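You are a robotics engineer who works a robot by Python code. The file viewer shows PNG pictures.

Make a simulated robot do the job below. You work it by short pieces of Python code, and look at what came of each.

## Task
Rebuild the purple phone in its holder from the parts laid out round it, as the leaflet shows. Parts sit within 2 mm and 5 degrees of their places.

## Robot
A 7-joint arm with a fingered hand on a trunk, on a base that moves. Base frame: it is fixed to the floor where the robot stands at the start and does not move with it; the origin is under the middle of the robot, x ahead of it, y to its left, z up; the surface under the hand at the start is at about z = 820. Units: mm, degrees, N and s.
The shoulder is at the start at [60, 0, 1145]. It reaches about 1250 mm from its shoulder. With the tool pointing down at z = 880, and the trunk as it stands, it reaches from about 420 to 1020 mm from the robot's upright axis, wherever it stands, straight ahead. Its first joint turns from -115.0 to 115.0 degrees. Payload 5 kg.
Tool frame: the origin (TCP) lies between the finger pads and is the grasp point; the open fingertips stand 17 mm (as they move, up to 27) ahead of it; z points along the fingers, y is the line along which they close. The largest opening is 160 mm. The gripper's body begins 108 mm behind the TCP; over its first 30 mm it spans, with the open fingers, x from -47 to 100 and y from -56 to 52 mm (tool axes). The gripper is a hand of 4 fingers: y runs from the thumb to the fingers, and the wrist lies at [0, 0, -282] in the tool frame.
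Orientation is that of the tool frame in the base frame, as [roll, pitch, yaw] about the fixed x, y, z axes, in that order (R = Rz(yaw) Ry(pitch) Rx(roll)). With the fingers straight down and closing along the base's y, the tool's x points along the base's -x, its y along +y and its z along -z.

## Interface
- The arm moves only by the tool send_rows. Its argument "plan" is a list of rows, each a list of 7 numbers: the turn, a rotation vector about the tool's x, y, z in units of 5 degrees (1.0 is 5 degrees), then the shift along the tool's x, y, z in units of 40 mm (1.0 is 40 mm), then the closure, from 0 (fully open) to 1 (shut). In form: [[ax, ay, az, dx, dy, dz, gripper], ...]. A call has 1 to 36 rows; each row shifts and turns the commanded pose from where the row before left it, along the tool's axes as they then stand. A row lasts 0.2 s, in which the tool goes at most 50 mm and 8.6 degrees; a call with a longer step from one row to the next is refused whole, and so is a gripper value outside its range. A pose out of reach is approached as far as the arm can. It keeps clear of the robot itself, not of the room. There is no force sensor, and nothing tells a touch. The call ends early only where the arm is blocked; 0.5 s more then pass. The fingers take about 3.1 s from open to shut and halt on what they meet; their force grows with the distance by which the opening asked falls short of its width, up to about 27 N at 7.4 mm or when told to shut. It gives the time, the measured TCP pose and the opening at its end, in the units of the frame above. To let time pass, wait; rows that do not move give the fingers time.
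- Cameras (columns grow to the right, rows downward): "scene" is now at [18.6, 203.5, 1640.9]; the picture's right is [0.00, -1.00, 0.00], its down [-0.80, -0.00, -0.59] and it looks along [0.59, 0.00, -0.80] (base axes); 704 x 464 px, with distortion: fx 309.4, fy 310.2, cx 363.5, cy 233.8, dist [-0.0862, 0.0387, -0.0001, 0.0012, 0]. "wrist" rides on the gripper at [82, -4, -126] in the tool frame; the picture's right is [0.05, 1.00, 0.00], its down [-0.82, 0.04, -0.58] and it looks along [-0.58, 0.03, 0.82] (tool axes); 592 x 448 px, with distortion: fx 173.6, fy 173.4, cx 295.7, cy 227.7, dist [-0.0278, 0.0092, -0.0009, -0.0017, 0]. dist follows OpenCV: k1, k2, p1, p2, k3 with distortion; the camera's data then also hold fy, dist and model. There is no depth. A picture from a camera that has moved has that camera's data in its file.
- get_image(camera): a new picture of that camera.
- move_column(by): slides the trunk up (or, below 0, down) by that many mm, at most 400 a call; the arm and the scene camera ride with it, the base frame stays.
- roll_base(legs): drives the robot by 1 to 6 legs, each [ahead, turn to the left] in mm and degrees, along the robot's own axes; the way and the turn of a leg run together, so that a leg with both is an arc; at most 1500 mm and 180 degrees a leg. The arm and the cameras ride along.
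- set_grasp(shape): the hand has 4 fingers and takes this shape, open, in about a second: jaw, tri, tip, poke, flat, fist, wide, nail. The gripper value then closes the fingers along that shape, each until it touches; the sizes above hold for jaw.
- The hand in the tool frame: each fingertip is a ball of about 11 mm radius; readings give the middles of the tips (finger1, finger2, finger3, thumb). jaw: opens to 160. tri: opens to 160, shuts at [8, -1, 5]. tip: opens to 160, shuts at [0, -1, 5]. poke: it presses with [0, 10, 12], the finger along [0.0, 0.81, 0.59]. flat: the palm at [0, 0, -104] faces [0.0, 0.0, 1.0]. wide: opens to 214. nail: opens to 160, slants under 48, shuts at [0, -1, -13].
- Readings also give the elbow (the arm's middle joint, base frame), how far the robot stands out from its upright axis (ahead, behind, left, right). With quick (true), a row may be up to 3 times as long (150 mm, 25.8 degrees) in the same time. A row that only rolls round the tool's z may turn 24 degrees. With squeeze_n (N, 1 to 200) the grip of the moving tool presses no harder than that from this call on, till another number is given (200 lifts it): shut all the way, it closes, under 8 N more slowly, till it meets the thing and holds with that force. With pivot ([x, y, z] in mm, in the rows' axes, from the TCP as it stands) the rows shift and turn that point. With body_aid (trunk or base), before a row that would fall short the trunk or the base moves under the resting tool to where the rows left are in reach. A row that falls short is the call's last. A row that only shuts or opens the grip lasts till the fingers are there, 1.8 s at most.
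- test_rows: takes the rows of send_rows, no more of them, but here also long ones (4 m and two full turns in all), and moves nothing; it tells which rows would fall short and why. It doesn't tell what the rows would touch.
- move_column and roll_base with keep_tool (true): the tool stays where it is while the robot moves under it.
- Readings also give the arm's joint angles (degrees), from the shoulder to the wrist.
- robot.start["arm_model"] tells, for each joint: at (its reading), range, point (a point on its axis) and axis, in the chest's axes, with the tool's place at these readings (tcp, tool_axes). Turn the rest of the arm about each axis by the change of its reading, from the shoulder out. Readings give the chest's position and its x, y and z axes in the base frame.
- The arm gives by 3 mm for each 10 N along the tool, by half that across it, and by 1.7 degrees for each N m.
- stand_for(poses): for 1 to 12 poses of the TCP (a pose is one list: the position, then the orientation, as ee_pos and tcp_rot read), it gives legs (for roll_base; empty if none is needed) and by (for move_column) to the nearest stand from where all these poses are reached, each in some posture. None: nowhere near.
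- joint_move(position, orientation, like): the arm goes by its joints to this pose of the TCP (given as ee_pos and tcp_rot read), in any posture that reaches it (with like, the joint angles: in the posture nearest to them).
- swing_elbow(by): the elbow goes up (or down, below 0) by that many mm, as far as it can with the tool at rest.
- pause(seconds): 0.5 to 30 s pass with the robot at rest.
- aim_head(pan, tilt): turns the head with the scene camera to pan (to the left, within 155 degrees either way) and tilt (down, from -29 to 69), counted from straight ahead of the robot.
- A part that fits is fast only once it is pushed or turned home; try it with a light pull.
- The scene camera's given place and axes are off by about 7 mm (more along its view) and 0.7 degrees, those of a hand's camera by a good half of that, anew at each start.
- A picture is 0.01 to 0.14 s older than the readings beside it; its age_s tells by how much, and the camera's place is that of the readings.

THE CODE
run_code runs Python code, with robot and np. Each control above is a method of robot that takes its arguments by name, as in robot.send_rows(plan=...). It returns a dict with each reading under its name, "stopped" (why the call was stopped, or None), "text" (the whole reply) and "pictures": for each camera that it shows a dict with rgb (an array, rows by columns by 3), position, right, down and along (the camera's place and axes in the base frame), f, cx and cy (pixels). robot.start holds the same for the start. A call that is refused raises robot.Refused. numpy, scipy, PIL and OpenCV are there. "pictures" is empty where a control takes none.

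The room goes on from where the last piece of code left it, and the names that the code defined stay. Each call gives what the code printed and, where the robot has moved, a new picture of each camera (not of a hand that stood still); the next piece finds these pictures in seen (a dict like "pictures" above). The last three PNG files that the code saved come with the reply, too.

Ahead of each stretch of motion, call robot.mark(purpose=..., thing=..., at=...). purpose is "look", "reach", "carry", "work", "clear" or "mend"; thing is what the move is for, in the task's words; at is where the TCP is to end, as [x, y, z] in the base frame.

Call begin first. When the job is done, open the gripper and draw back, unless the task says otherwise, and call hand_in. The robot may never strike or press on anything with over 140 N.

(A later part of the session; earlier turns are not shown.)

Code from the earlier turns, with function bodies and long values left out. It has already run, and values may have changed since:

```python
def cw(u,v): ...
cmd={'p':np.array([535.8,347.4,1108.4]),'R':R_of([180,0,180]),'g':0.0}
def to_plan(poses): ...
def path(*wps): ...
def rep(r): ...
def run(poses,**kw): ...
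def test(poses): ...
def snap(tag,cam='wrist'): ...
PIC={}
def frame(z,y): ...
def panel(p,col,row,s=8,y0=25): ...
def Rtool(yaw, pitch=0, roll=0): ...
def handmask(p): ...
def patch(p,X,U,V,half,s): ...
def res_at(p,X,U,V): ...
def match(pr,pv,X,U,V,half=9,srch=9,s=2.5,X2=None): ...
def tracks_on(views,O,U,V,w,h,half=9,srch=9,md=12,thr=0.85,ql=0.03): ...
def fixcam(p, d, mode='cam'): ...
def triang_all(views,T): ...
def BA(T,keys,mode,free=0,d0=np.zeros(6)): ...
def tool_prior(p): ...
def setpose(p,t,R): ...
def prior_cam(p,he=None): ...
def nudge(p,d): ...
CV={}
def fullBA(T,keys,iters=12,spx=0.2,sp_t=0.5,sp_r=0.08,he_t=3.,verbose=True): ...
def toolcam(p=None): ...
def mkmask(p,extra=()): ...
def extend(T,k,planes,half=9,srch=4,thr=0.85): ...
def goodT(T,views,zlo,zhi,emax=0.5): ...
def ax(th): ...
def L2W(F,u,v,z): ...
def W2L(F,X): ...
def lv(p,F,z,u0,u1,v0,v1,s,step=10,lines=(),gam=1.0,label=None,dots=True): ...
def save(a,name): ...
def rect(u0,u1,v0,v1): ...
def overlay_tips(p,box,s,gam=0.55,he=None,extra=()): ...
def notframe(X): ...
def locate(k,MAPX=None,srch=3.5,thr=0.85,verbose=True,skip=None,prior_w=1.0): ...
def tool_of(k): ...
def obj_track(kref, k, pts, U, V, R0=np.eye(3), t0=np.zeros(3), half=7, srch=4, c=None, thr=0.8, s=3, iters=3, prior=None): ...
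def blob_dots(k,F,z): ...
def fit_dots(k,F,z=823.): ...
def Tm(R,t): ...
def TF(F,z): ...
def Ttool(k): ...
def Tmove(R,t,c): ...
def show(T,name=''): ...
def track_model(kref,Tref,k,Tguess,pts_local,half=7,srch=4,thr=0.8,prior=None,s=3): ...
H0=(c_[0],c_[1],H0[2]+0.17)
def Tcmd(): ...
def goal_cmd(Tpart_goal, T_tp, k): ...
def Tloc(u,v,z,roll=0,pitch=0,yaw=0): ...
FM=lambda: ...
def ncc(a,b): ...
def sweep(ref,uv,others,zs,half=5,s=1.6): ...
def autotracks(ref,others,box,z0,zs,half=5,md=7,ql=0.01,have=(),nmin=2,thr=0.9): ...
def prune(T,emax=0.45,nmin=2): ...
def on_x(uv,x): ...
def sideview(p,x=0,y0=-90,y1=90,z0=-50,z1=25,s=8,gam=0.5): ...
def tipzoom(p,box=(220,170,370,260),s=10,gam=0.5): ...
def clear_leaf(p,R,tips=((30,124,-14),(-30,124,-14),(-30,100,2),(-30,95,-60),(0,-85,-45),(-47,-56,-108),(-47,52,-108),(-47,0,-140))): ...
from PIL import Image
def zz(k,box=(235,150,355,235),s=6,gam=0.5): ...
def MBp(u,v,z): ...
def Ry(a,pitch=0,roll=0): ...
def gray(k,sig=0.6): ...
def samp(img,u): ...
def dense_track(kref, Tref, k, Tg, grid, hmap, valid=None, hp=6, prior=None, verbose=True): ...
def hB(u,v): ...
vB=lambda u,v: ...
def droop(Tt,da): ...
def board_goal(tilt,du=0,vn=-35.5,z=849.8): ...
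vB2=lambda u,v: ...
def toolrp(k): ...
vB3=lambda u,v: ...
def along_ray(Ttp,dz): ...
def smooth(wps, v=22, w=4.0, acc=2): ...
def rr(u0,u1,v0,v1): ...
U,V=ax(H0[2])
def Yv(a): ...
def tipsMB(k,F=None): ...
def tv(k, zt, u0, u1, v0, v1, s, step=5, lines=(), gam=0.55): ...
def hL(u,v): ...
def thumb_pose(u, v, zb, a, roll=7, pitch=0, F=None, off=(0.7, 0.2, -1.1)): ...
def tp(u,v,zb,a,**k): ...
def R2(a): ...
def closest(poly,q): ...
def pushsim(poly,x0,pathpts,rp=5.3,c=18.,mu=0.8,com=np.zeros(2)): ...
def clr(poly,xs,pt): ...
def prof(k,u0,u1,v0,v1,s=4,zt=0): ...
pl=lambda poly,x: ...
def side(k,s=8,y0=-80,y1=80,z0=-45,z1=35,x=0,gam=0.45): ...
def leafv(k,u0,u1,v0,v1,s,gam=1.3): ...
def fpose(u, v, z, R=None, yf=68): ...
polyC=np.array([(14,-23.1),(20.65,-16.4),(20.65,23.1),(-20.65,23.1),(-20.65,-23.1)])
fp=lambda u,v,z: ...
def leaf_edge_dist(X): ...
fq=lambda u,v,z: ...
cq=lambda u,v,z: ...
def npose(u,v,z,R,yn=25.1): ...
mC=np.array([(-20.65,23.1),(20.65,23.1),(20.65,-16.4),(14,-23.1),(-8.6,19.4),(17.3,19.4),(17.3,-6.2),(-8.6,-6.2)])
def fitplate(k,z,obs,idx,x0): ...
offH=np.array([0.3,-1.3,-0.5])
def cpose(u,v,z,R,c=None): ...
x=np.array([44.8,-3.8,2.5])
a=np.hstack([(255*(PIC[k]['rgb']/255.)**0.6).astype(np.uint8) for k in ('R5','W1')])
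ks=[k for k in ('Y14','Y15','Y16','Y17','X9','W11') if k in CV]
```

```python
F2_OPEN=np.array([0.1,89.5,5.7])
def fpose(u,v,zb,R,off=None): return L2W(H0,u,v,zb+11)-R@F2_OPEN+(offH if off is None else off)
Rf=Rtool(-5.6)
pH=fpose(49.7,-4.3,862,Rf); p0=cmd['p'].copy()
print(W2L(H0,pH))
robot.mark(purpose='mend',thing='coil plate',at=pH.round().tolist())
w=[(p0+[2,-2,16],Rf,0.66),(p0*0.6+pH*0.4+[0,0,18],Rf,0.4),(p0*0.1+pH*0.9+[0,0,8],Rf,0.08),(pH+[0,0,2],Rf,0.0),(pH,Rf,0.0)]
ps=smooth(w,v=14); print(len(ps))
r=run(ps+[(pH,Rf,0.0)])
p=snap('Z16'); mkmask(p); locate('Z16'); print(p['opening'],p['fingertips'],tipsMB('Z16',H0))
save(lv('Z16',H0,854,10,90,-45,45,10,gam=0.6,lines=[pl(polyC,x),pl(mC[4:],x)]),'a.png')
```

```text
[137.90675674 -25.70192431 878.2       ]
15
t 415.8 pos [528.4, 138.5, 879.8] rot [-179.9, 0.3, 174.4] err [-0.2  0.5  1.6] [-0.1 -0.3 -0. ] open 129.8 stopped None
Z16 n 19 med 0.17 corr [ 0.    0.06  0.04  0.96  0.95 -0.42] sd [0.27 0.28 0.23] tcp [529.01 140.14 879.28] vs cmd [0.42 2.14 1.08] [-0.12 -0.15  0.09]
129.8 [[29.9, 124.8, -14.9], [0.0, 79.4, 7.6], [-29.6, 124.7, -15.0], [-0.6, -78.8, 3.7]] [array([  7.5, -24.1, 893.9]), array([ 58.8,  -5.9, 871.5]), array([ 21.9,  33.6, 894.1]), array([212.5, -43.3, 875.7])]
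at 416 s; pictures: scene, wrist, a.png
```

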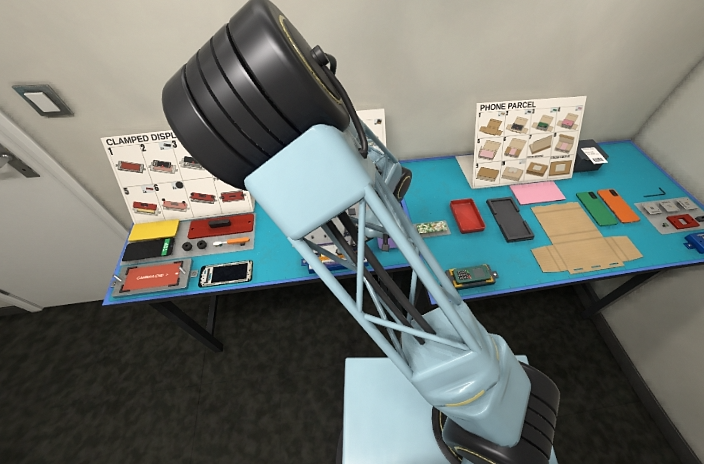

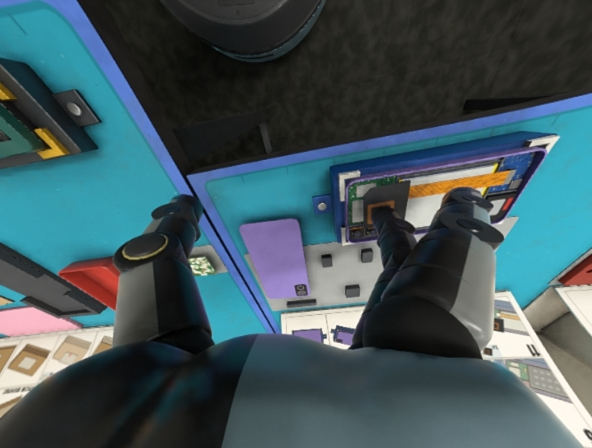

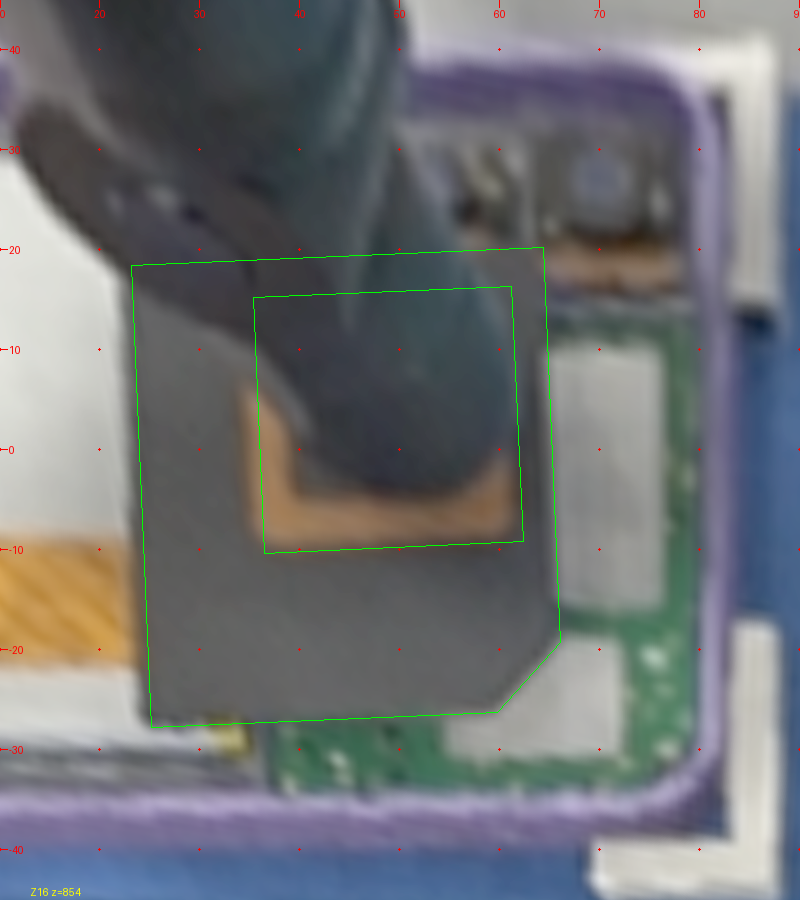

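```python
p=snap('Z17'); mkmask(p); locate('Z17'); print(p['opening'],p['fingertips'],tipsMB('Z17',H0))
save(np.hstack([lv(k,H0,855,15,90,-45,40,10,step=5,gam=0.6) for k in ('Z15','Z17')]),'a.png')
```

```text
Z17 n 19 med 0.15 corr [ 0.05  0.05  0.05  0.98  0.7  -0.78] sd [0.27 0.29 0.22] tcp [529.07 140.   878.95] vs cmd [0.48 2.   0.75] [-0.07 -0.17  0.11]
129.8 [[29.9, 124.8, -14.9], [0.0, 79.4, 7.6], [-29.6, 124.7, -15.0], [-0.6, -78.8, 3.7]] [array([  7.6, -24.1, 893.6]), array([ 58.9,  -5.9, 871.3]), array([ 22. ,  33.6, 893.9]), array([212.7, -43.2, 875.3])]
at 416 s; pictures: a.png
```

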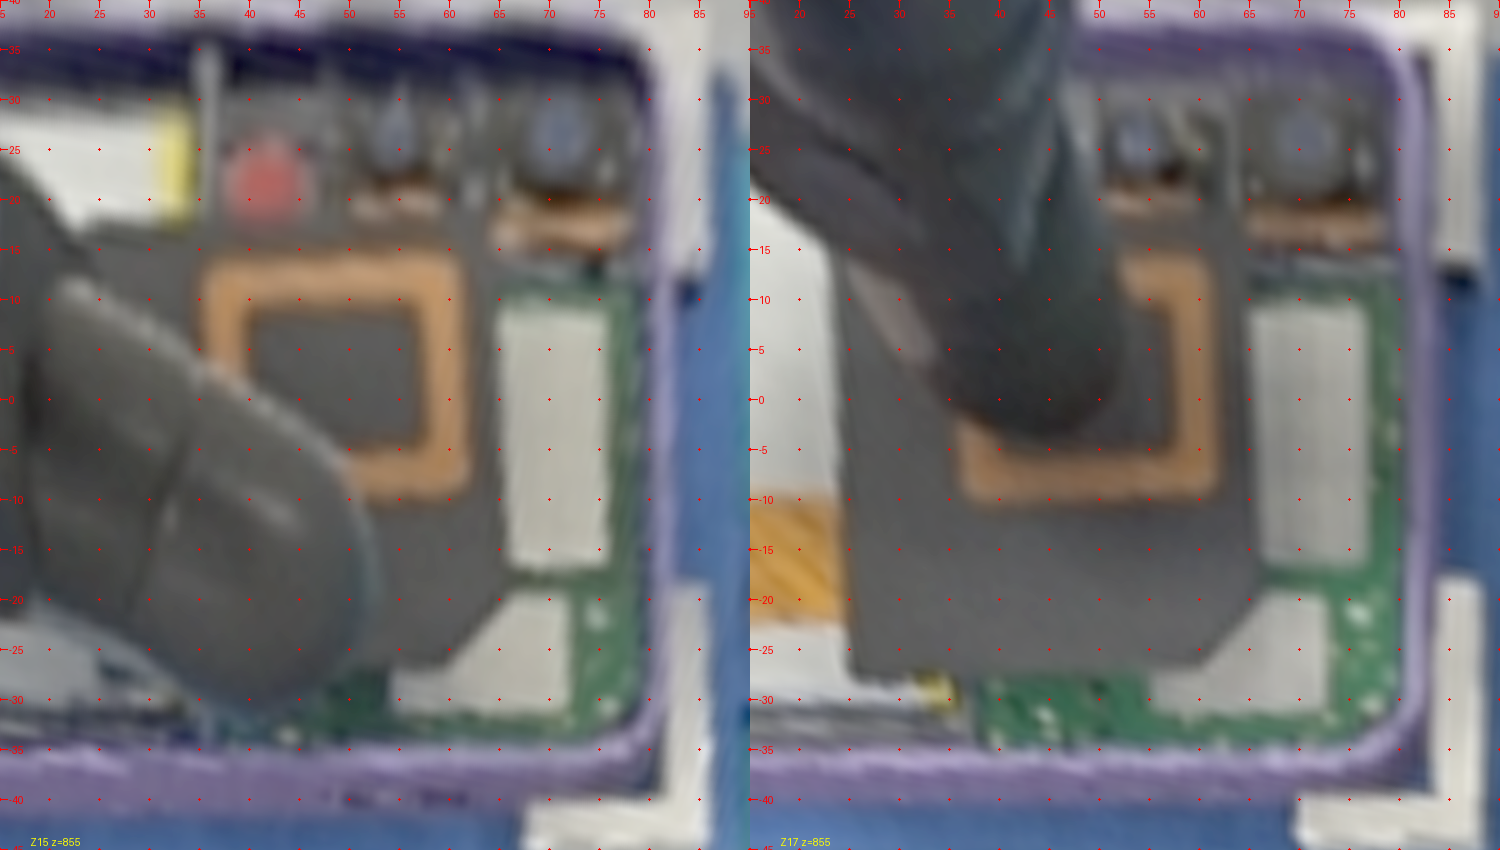

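```python
b0=cmd['p']+Rf@F2_OPEN     # commanded ball centre
def bp(du,dv,dz,dyaw=0,b=None):
    R=Rtool(-5.6+dyaw); return ((b0 if b is None else b)+U*du+V*dv+np.array([0,0,dz])-R@F2_OPEN,R,0.0)
U,V=ax(H0[2])
e=bp(11,-5,-10.2,-1.8)
robot.mark(purpose='work',thing='coil plate',at=e[0].round().tolist())
ps=[bp(0,0,-3),bp(0,0,-6.5),bp(0,0,-9),bp(0,0,-10)]+[bp(11*s,-5*s,-10-0.2*s,-1.8*s) for s in (0.05,0.2,0.4,0.6,0.8,0.95,1)]
r=run(ps)
p=snap('Z18'); mkmask(p); locate('Z18'); print(p['opening'],p['fingertips'],tipsMB('Z18',H0))
xN=np.array([58.1,-11.5,0])
save(lv('Z18',H0,854.2,15,90,-45,40,10,step=5,gam=0.6,lines=[pl(polyC,xN),pl(mC[4:],xN)]),'a.png')
```

```text
t 418.8 pos [520.9, 129.1, 869.4] rot [179.5, 0.3, 172.8] err [-1.6  2.4  1.4] [ 0.5 -0.4  0.2] open 159.2 stopped None
Z18 n 20 med 0.15 corr [-0.02 -0.07  0.2   2.68 -0.02 -0.98] sd [0.37 0.32 0.24] tcp [524.17 129.35 869.25] vs cmd [1.71 2.65 1.25] [ 0.41 -0.46  0.33]
159.2 [[29.9, 124.8, -14.9], [0.0, 89.9, 6.2], [-29.6, 124.7, -15.0], [-0.7, -93.0, 3.9]] [array([ 17.7, -27.1, 885. ]), array([ 59.1,  -7.3, 863.8]), array([ 33.6,  30.3, 885.5]), array([235.6, -55.4, 864.6])]
at 419 s; pictures: scene, wrist, a.png
```

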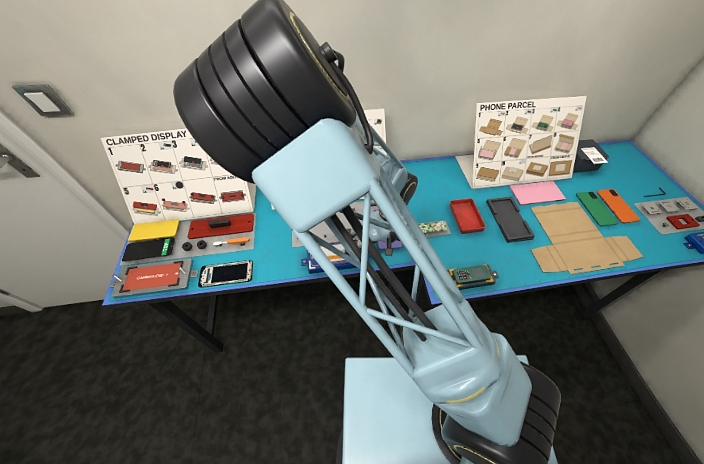

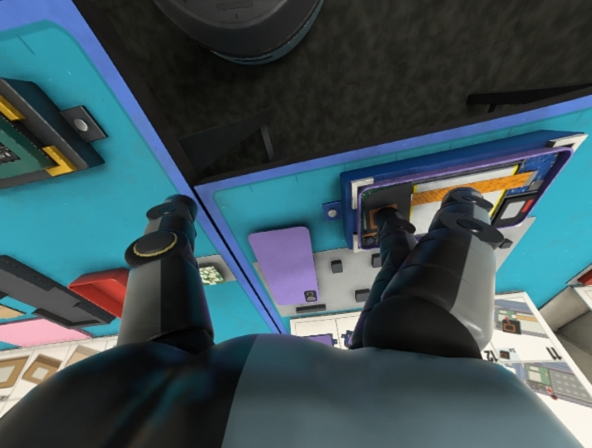

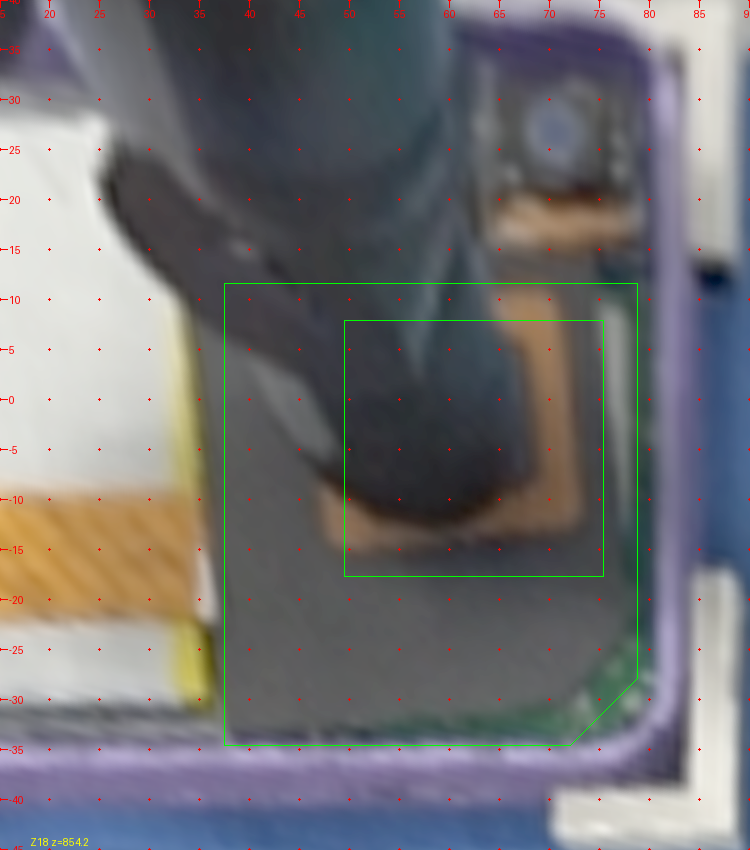

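```python
def rrect(a,b,r,n=6):
    out=[]
    for (cx,cy,a0) in ((a-r,b-r,0),(-a+r,b-r,90),(-a+r,-b+r,180),(a-r,-b+r,270)):
        out+=[(cx+r*np.cos(np.radians(a0+t)),cy+r*np.sin(np.radians(a0+t))) for t in np.linspace(0,90,n)]
    return np.array(out)
xa=np.array([56.3,-8.9,5.0])
rim=[pl(rrect(80.3,36.3,8),np.array([0.7,1.1,0])),pl(rrect(81.6,37.6,9),np.array([0.7,1.1,0]))]
save(np.hstack([lv('Z18',H0,853.9,25,90,-45,25,13,step=5,gam=0.5,lines=l,dots=False) for l in ([],[pl(polyC,xa),pl(mC[4:],xa)]+rim)]),'a.png')
```

```text
at 419 s; pictures: a.png
```

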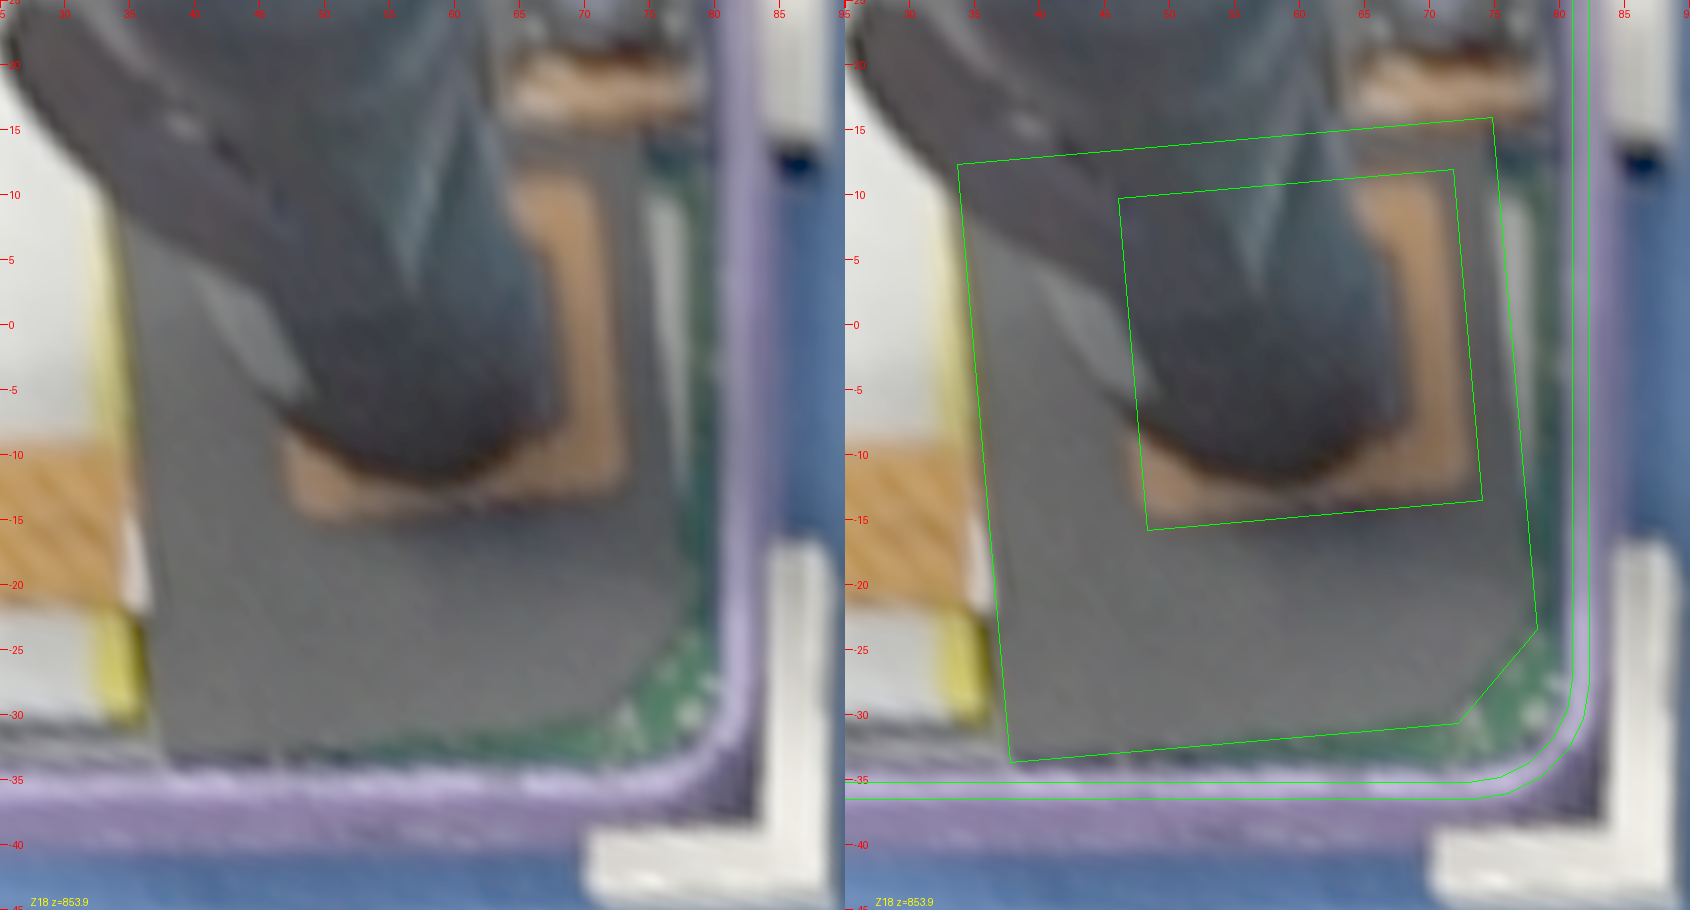

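```python
e=bp(14.2,-7.4,-10.2,-4.5)
robot.mark(purpose='work',thing='coil plate',at=e[0].round().tolist())
ps=[bp(11+3.2*s,-5-2.4*s,-10.2,-1.8-2.7*s) for s in (0.2,0.5,0.8,1)]
r=run(ps)
p=snap('Z19'); mkmask(p); locate('Z19'); print(p['opening'],p['fingertips'],tipsMB('Z19',H0))
xa=np.array([58.1+0.7,-11.5+1.5,0.0])
rim=[pl(rrect(80.3,36.3,8),np.array([0.7,1.5,0])),pl(rrect(81.6,37.6,9),np.array([0.7,1.5,0]))]
save(np.hstack([lv('Z19',H0,853.9,25,90,-45,25,13,step=5,gam=0.5,lines=l,dots=False) for l in ([],[pl(polyC,xa),pl(mC[4:],xa)]+rim)]),'a.png')
```

```text
t 420.0 pos [516.5, 126.4, 869.2] rot [179.5, 0.1, 170.0] err [0.1 2.6 1.2] [ 0.5 -0.2  0.1] open 160.0 stopped None
Z19 n 26 med 0.15 corr [-0.01  0.14  0.02  0.58  0.12  0.65] sd [0.35 0.28 0.24] tcp [516.73 126.91 870.27] vs cmd [0.35 3.08 2.27] [ 0.36 -0.08  0.05]
160.0 [[29.9, 124.8, -14.9], [0.4, 91.7, 6.0], [-29.6, 124.7, -15.0], [-0.7, -93.0, 3.9]] [array([ 19.4, -28. , 886. ]), array([ 60. , -10.4, 864.9]), array([ 38.3,  28.4, 886.1]), array([235.6, -67.8, 865.8])]
at 420 s; pictures: scene, wrist, a.png
```

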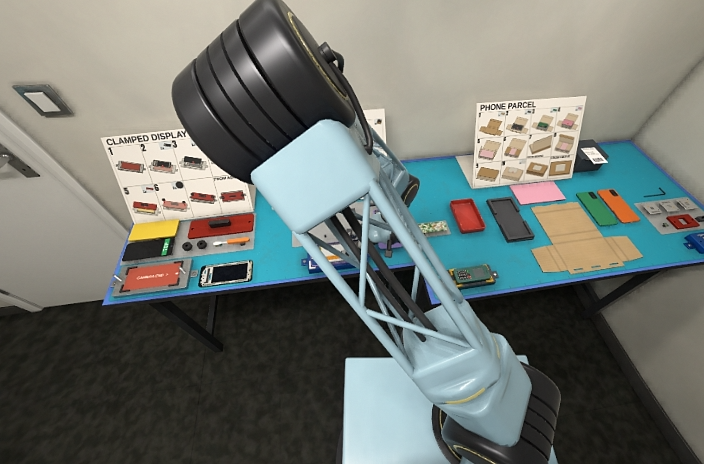

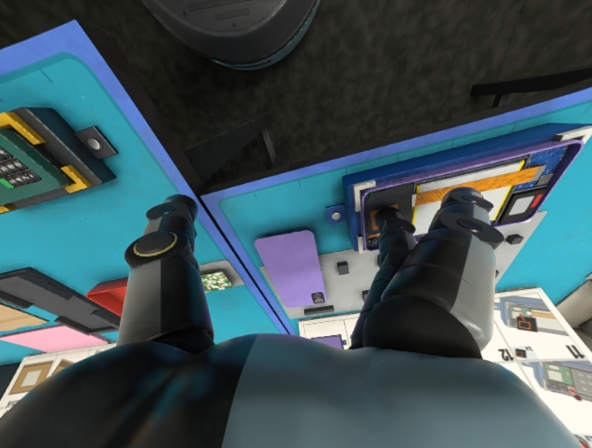

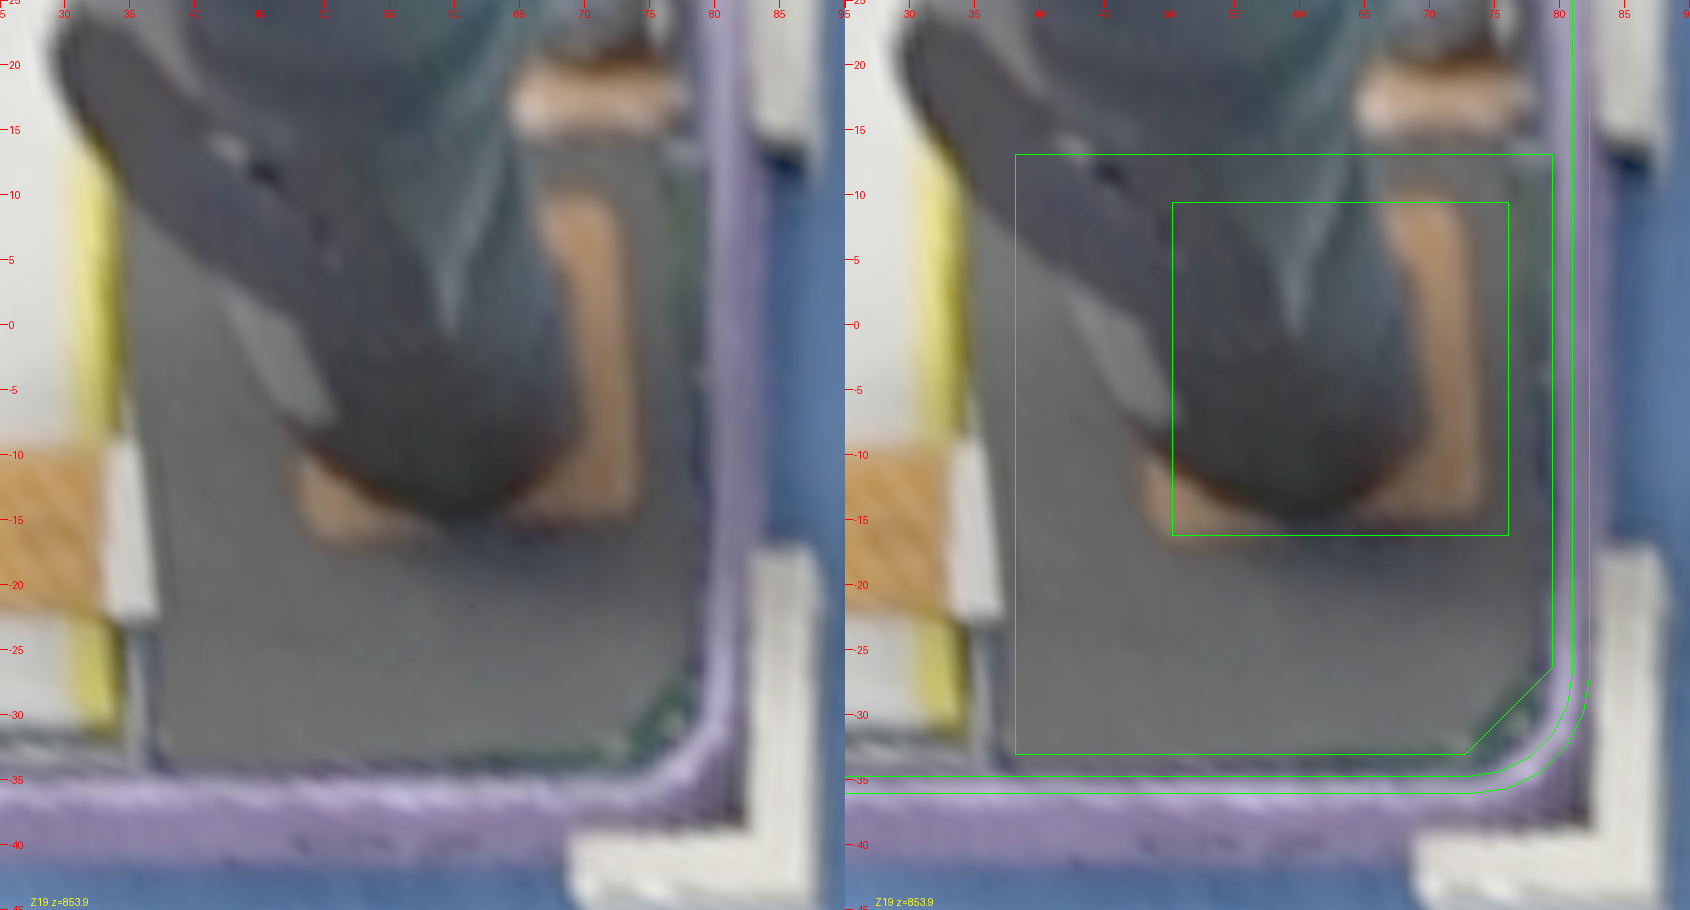

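```python
e=bp(15.0,-8.9,-10.2,-4.5)
robot.mark(purpose='work',thing='coil plate',at=e[0].round().tolist())
ps=[bp(14.2+0.8*s,-7.4-1.5*s,-10.2,-4.5) for s in (0.4,0.8,1)]
r=run(ps)
p=snap('Z20'); mkmask(p); locate('Z20'); print(p['opening'],p['fingertips'],tipsMB('Z20',H0))
def showplate(k,z=853.9,off=(0,1.0),xa=(58.1,-11.5,0)):
    xa=np.array(xa,float)+np.r_[off,0]
    rim=[pl(rrect(80.3,36.3,8),np.r_[off,0]),pl(rrect(81.6,37.6,9),np.r_[off,0])]
    return np.hstack([lv(k,H0,z,25,90,-45,25,13,step=5,gam=0.5,lines=l,dots=False) for l in ([],[pl(polyC,xa),pl(mC[4:],xa)]+rim)])
save(showplate('Z20'),'a.png')
```

```text
t 420.8 pos [514.1, 123.9, 870.2] rot [179.7, 0.2, 169.8] err [-0.9  1.1  2.2] [ 0.3 -0.2 -0.1] open 160.0 stopped None
Z20 n 29 med 0.16 corr [ 0.09  0.07  0.08  1.26  0.21 -0.35] sd [0.29 0.26 0.2 ] tcp [515.34 125.89 870.04] vs cmd [0.33 3.07 2.04] [ 0.32 -0.18  0.05]
160.0 [[29.9, 124.8, -14.9], [0.4, 91.7, 6.0], [-29.6, 124.7, -15.0], [-0.7, -93.0, 3.9]] [array([ 20.2, -29.6, 885.6]), array([ 60.8, -12. , 864.6]), array([ 39.1,  26.8, 885.9]), array([236.4, -69.3, 865.6])]
at 421 s; pictures: scene, wrist, a.png
```

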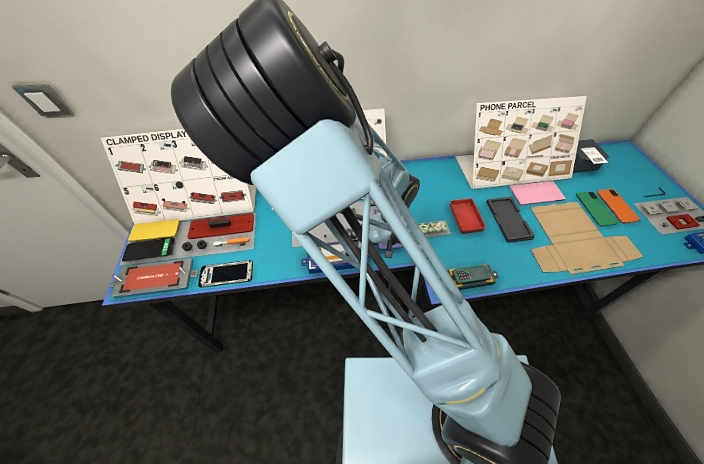

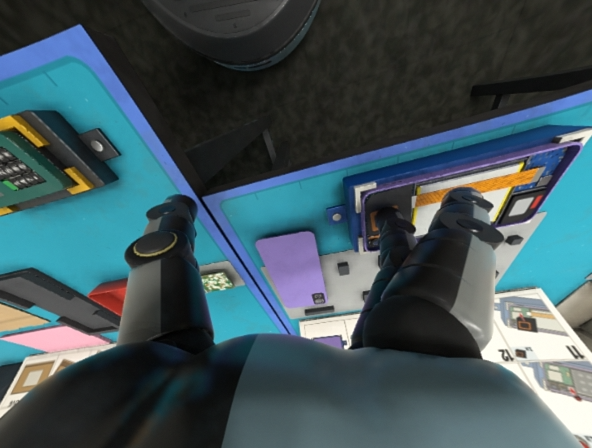

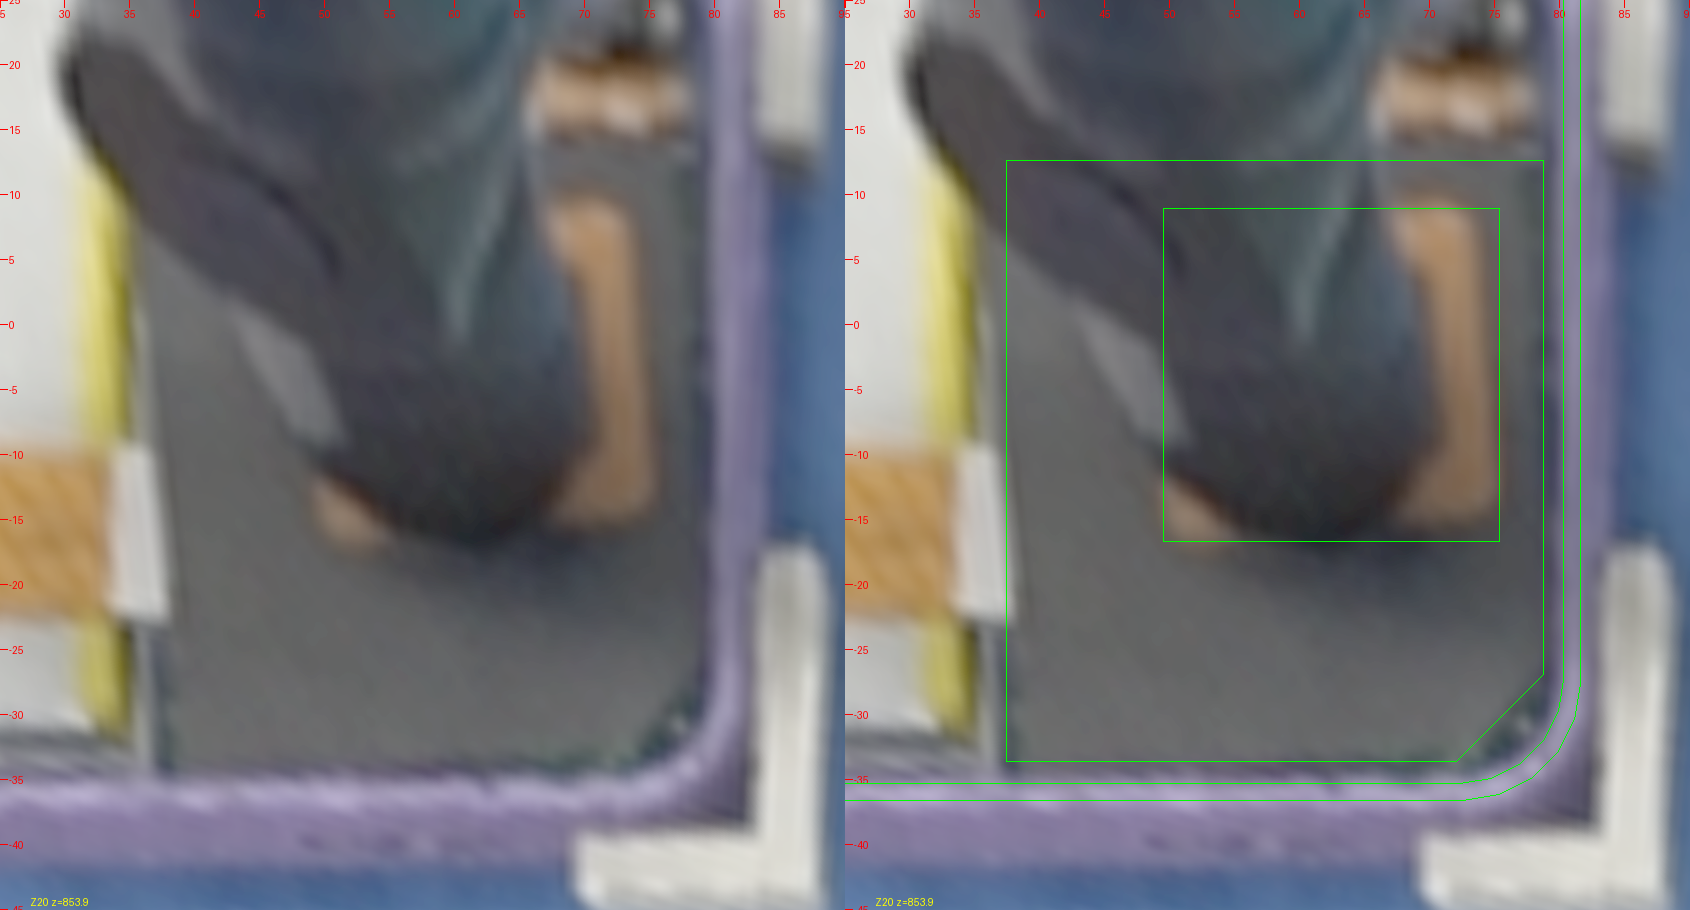

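```python
e=bp(14.6,-8.6,-15,-4.5)
robot.mark(purpose='work',thing='coil plate',at=e[0].round().tolist())
ps=[bp(15.0-0.4*s,-8.9+0.3*s,-10.2-4.8*s,-4.5) for s in (0.3,0.65,1,1)]
r=run(ps)
p=snap('Z21'); mkmask(p); locate('Z21'); print(p['opening'],p['fingertips'],tipsMB('Z21',H0))
save(showplate('Z21'),'a.png')
```

```text
t 422.2 pos [515.3, 123.8, 867.1] rot [179.0, 0.3, 170.0] err [0.1 0.5 3.9] [ 0.9 -0.5  0.1] open 159.8 stopped None
Z21 n 26 med 0.12 corr [ 0.05  0.05  0.08  0.4   0.21 -0.29] sd [0.32 0.26 0.22] tcp [515.63 125.07 866.89] vs cmd [0.38 1.81 3.69] [ 1.   -0.38  0.18]
159.8 [[29.9, 124.8, -14.9], [0.6, 92.0, 6.1], [-29.6, 124.7, -15.0], [-0.7, -93.0, 3.9]] [array([ 21.2, -29.8, 884. ]), array([ 61.2, -12.1, 862.5]), array([ 40. ,  26.7, 884.3]), array([237.3, -68.9, 861.3])]
at 422 s; pictures: scene, wrist, a.png
```

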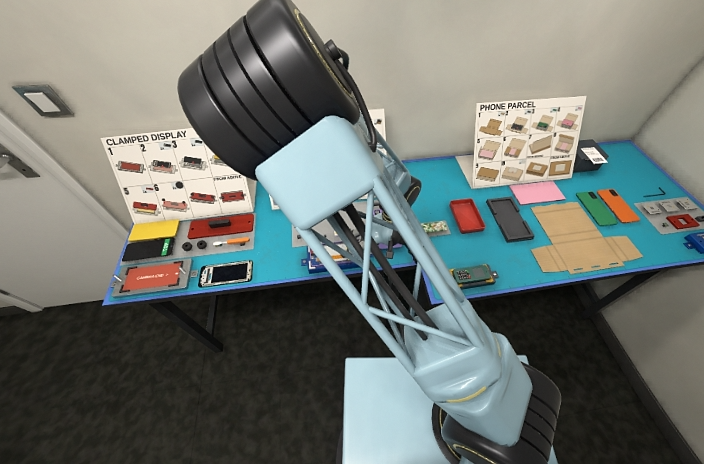

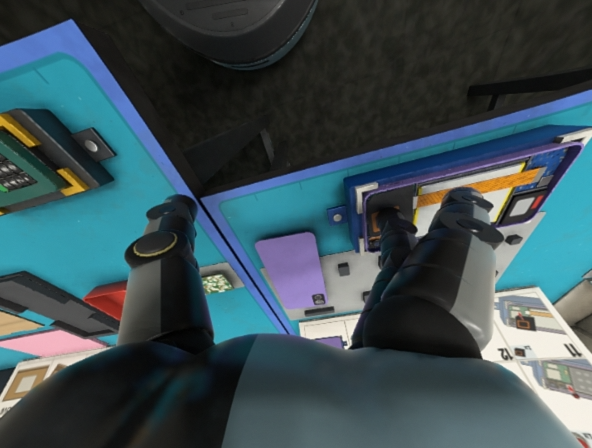

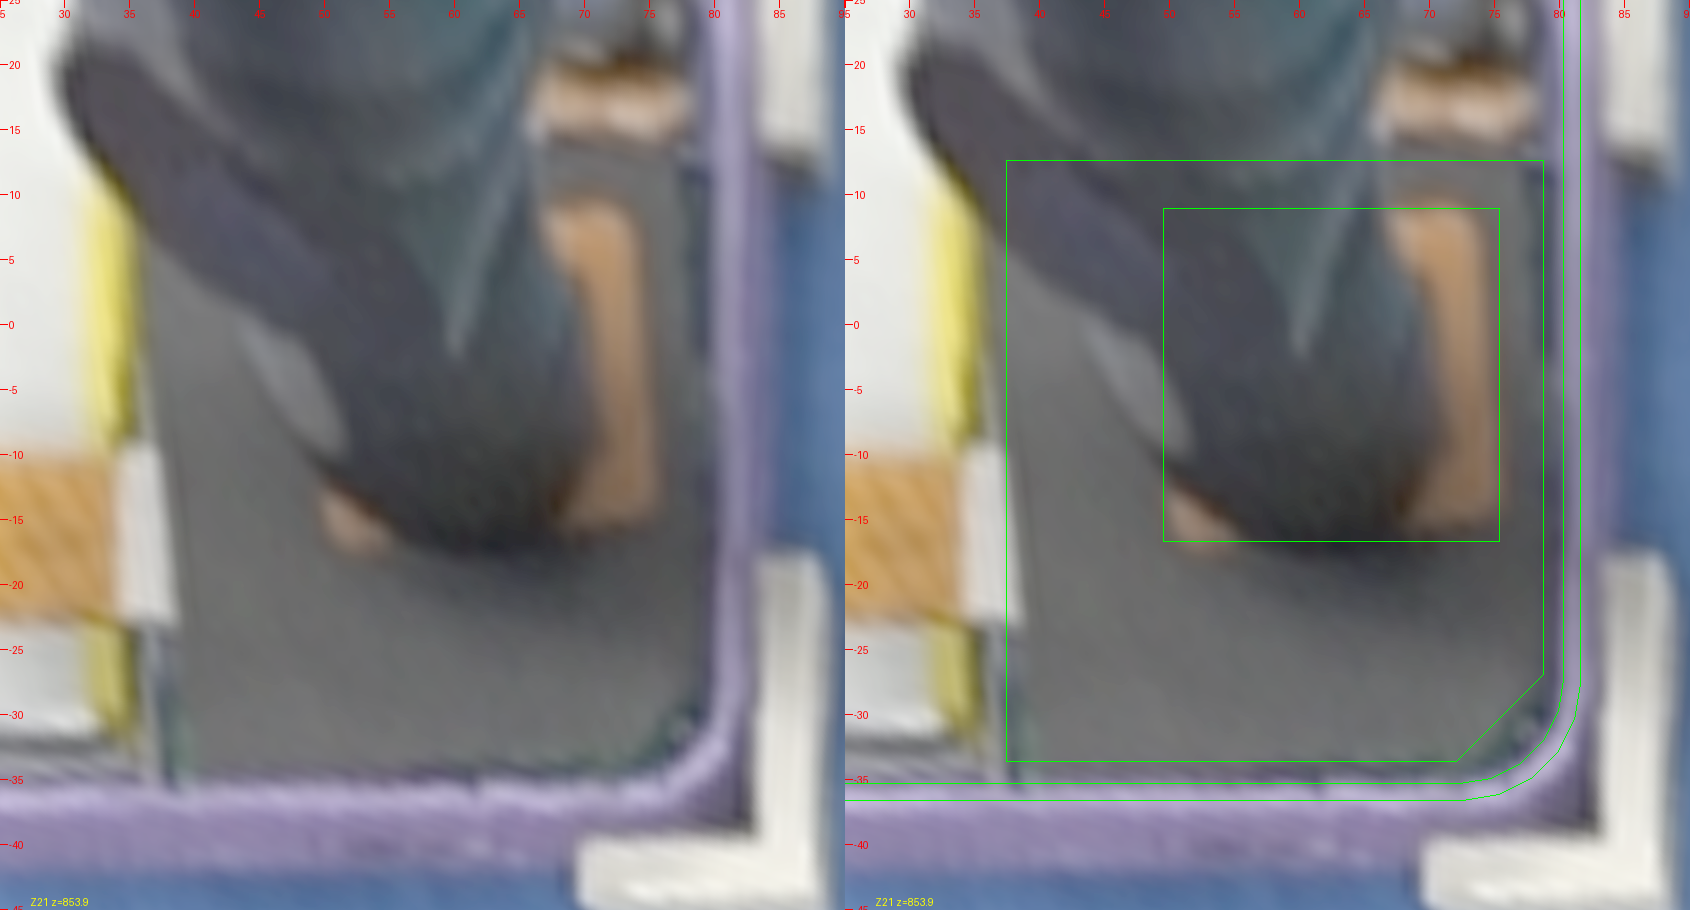

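```python
for k in ('X1','Y1','X4'):
    pass
a=leafv('X4',-200,220,0,300,4); print(a.shape); save(a,'a.png')
a=leafv('Y1',-200,220,0,300,4); save(a,'b.png')
```

```text
(1200, 1680, 3)
at 422 s; pictures: a.png, b.png
```

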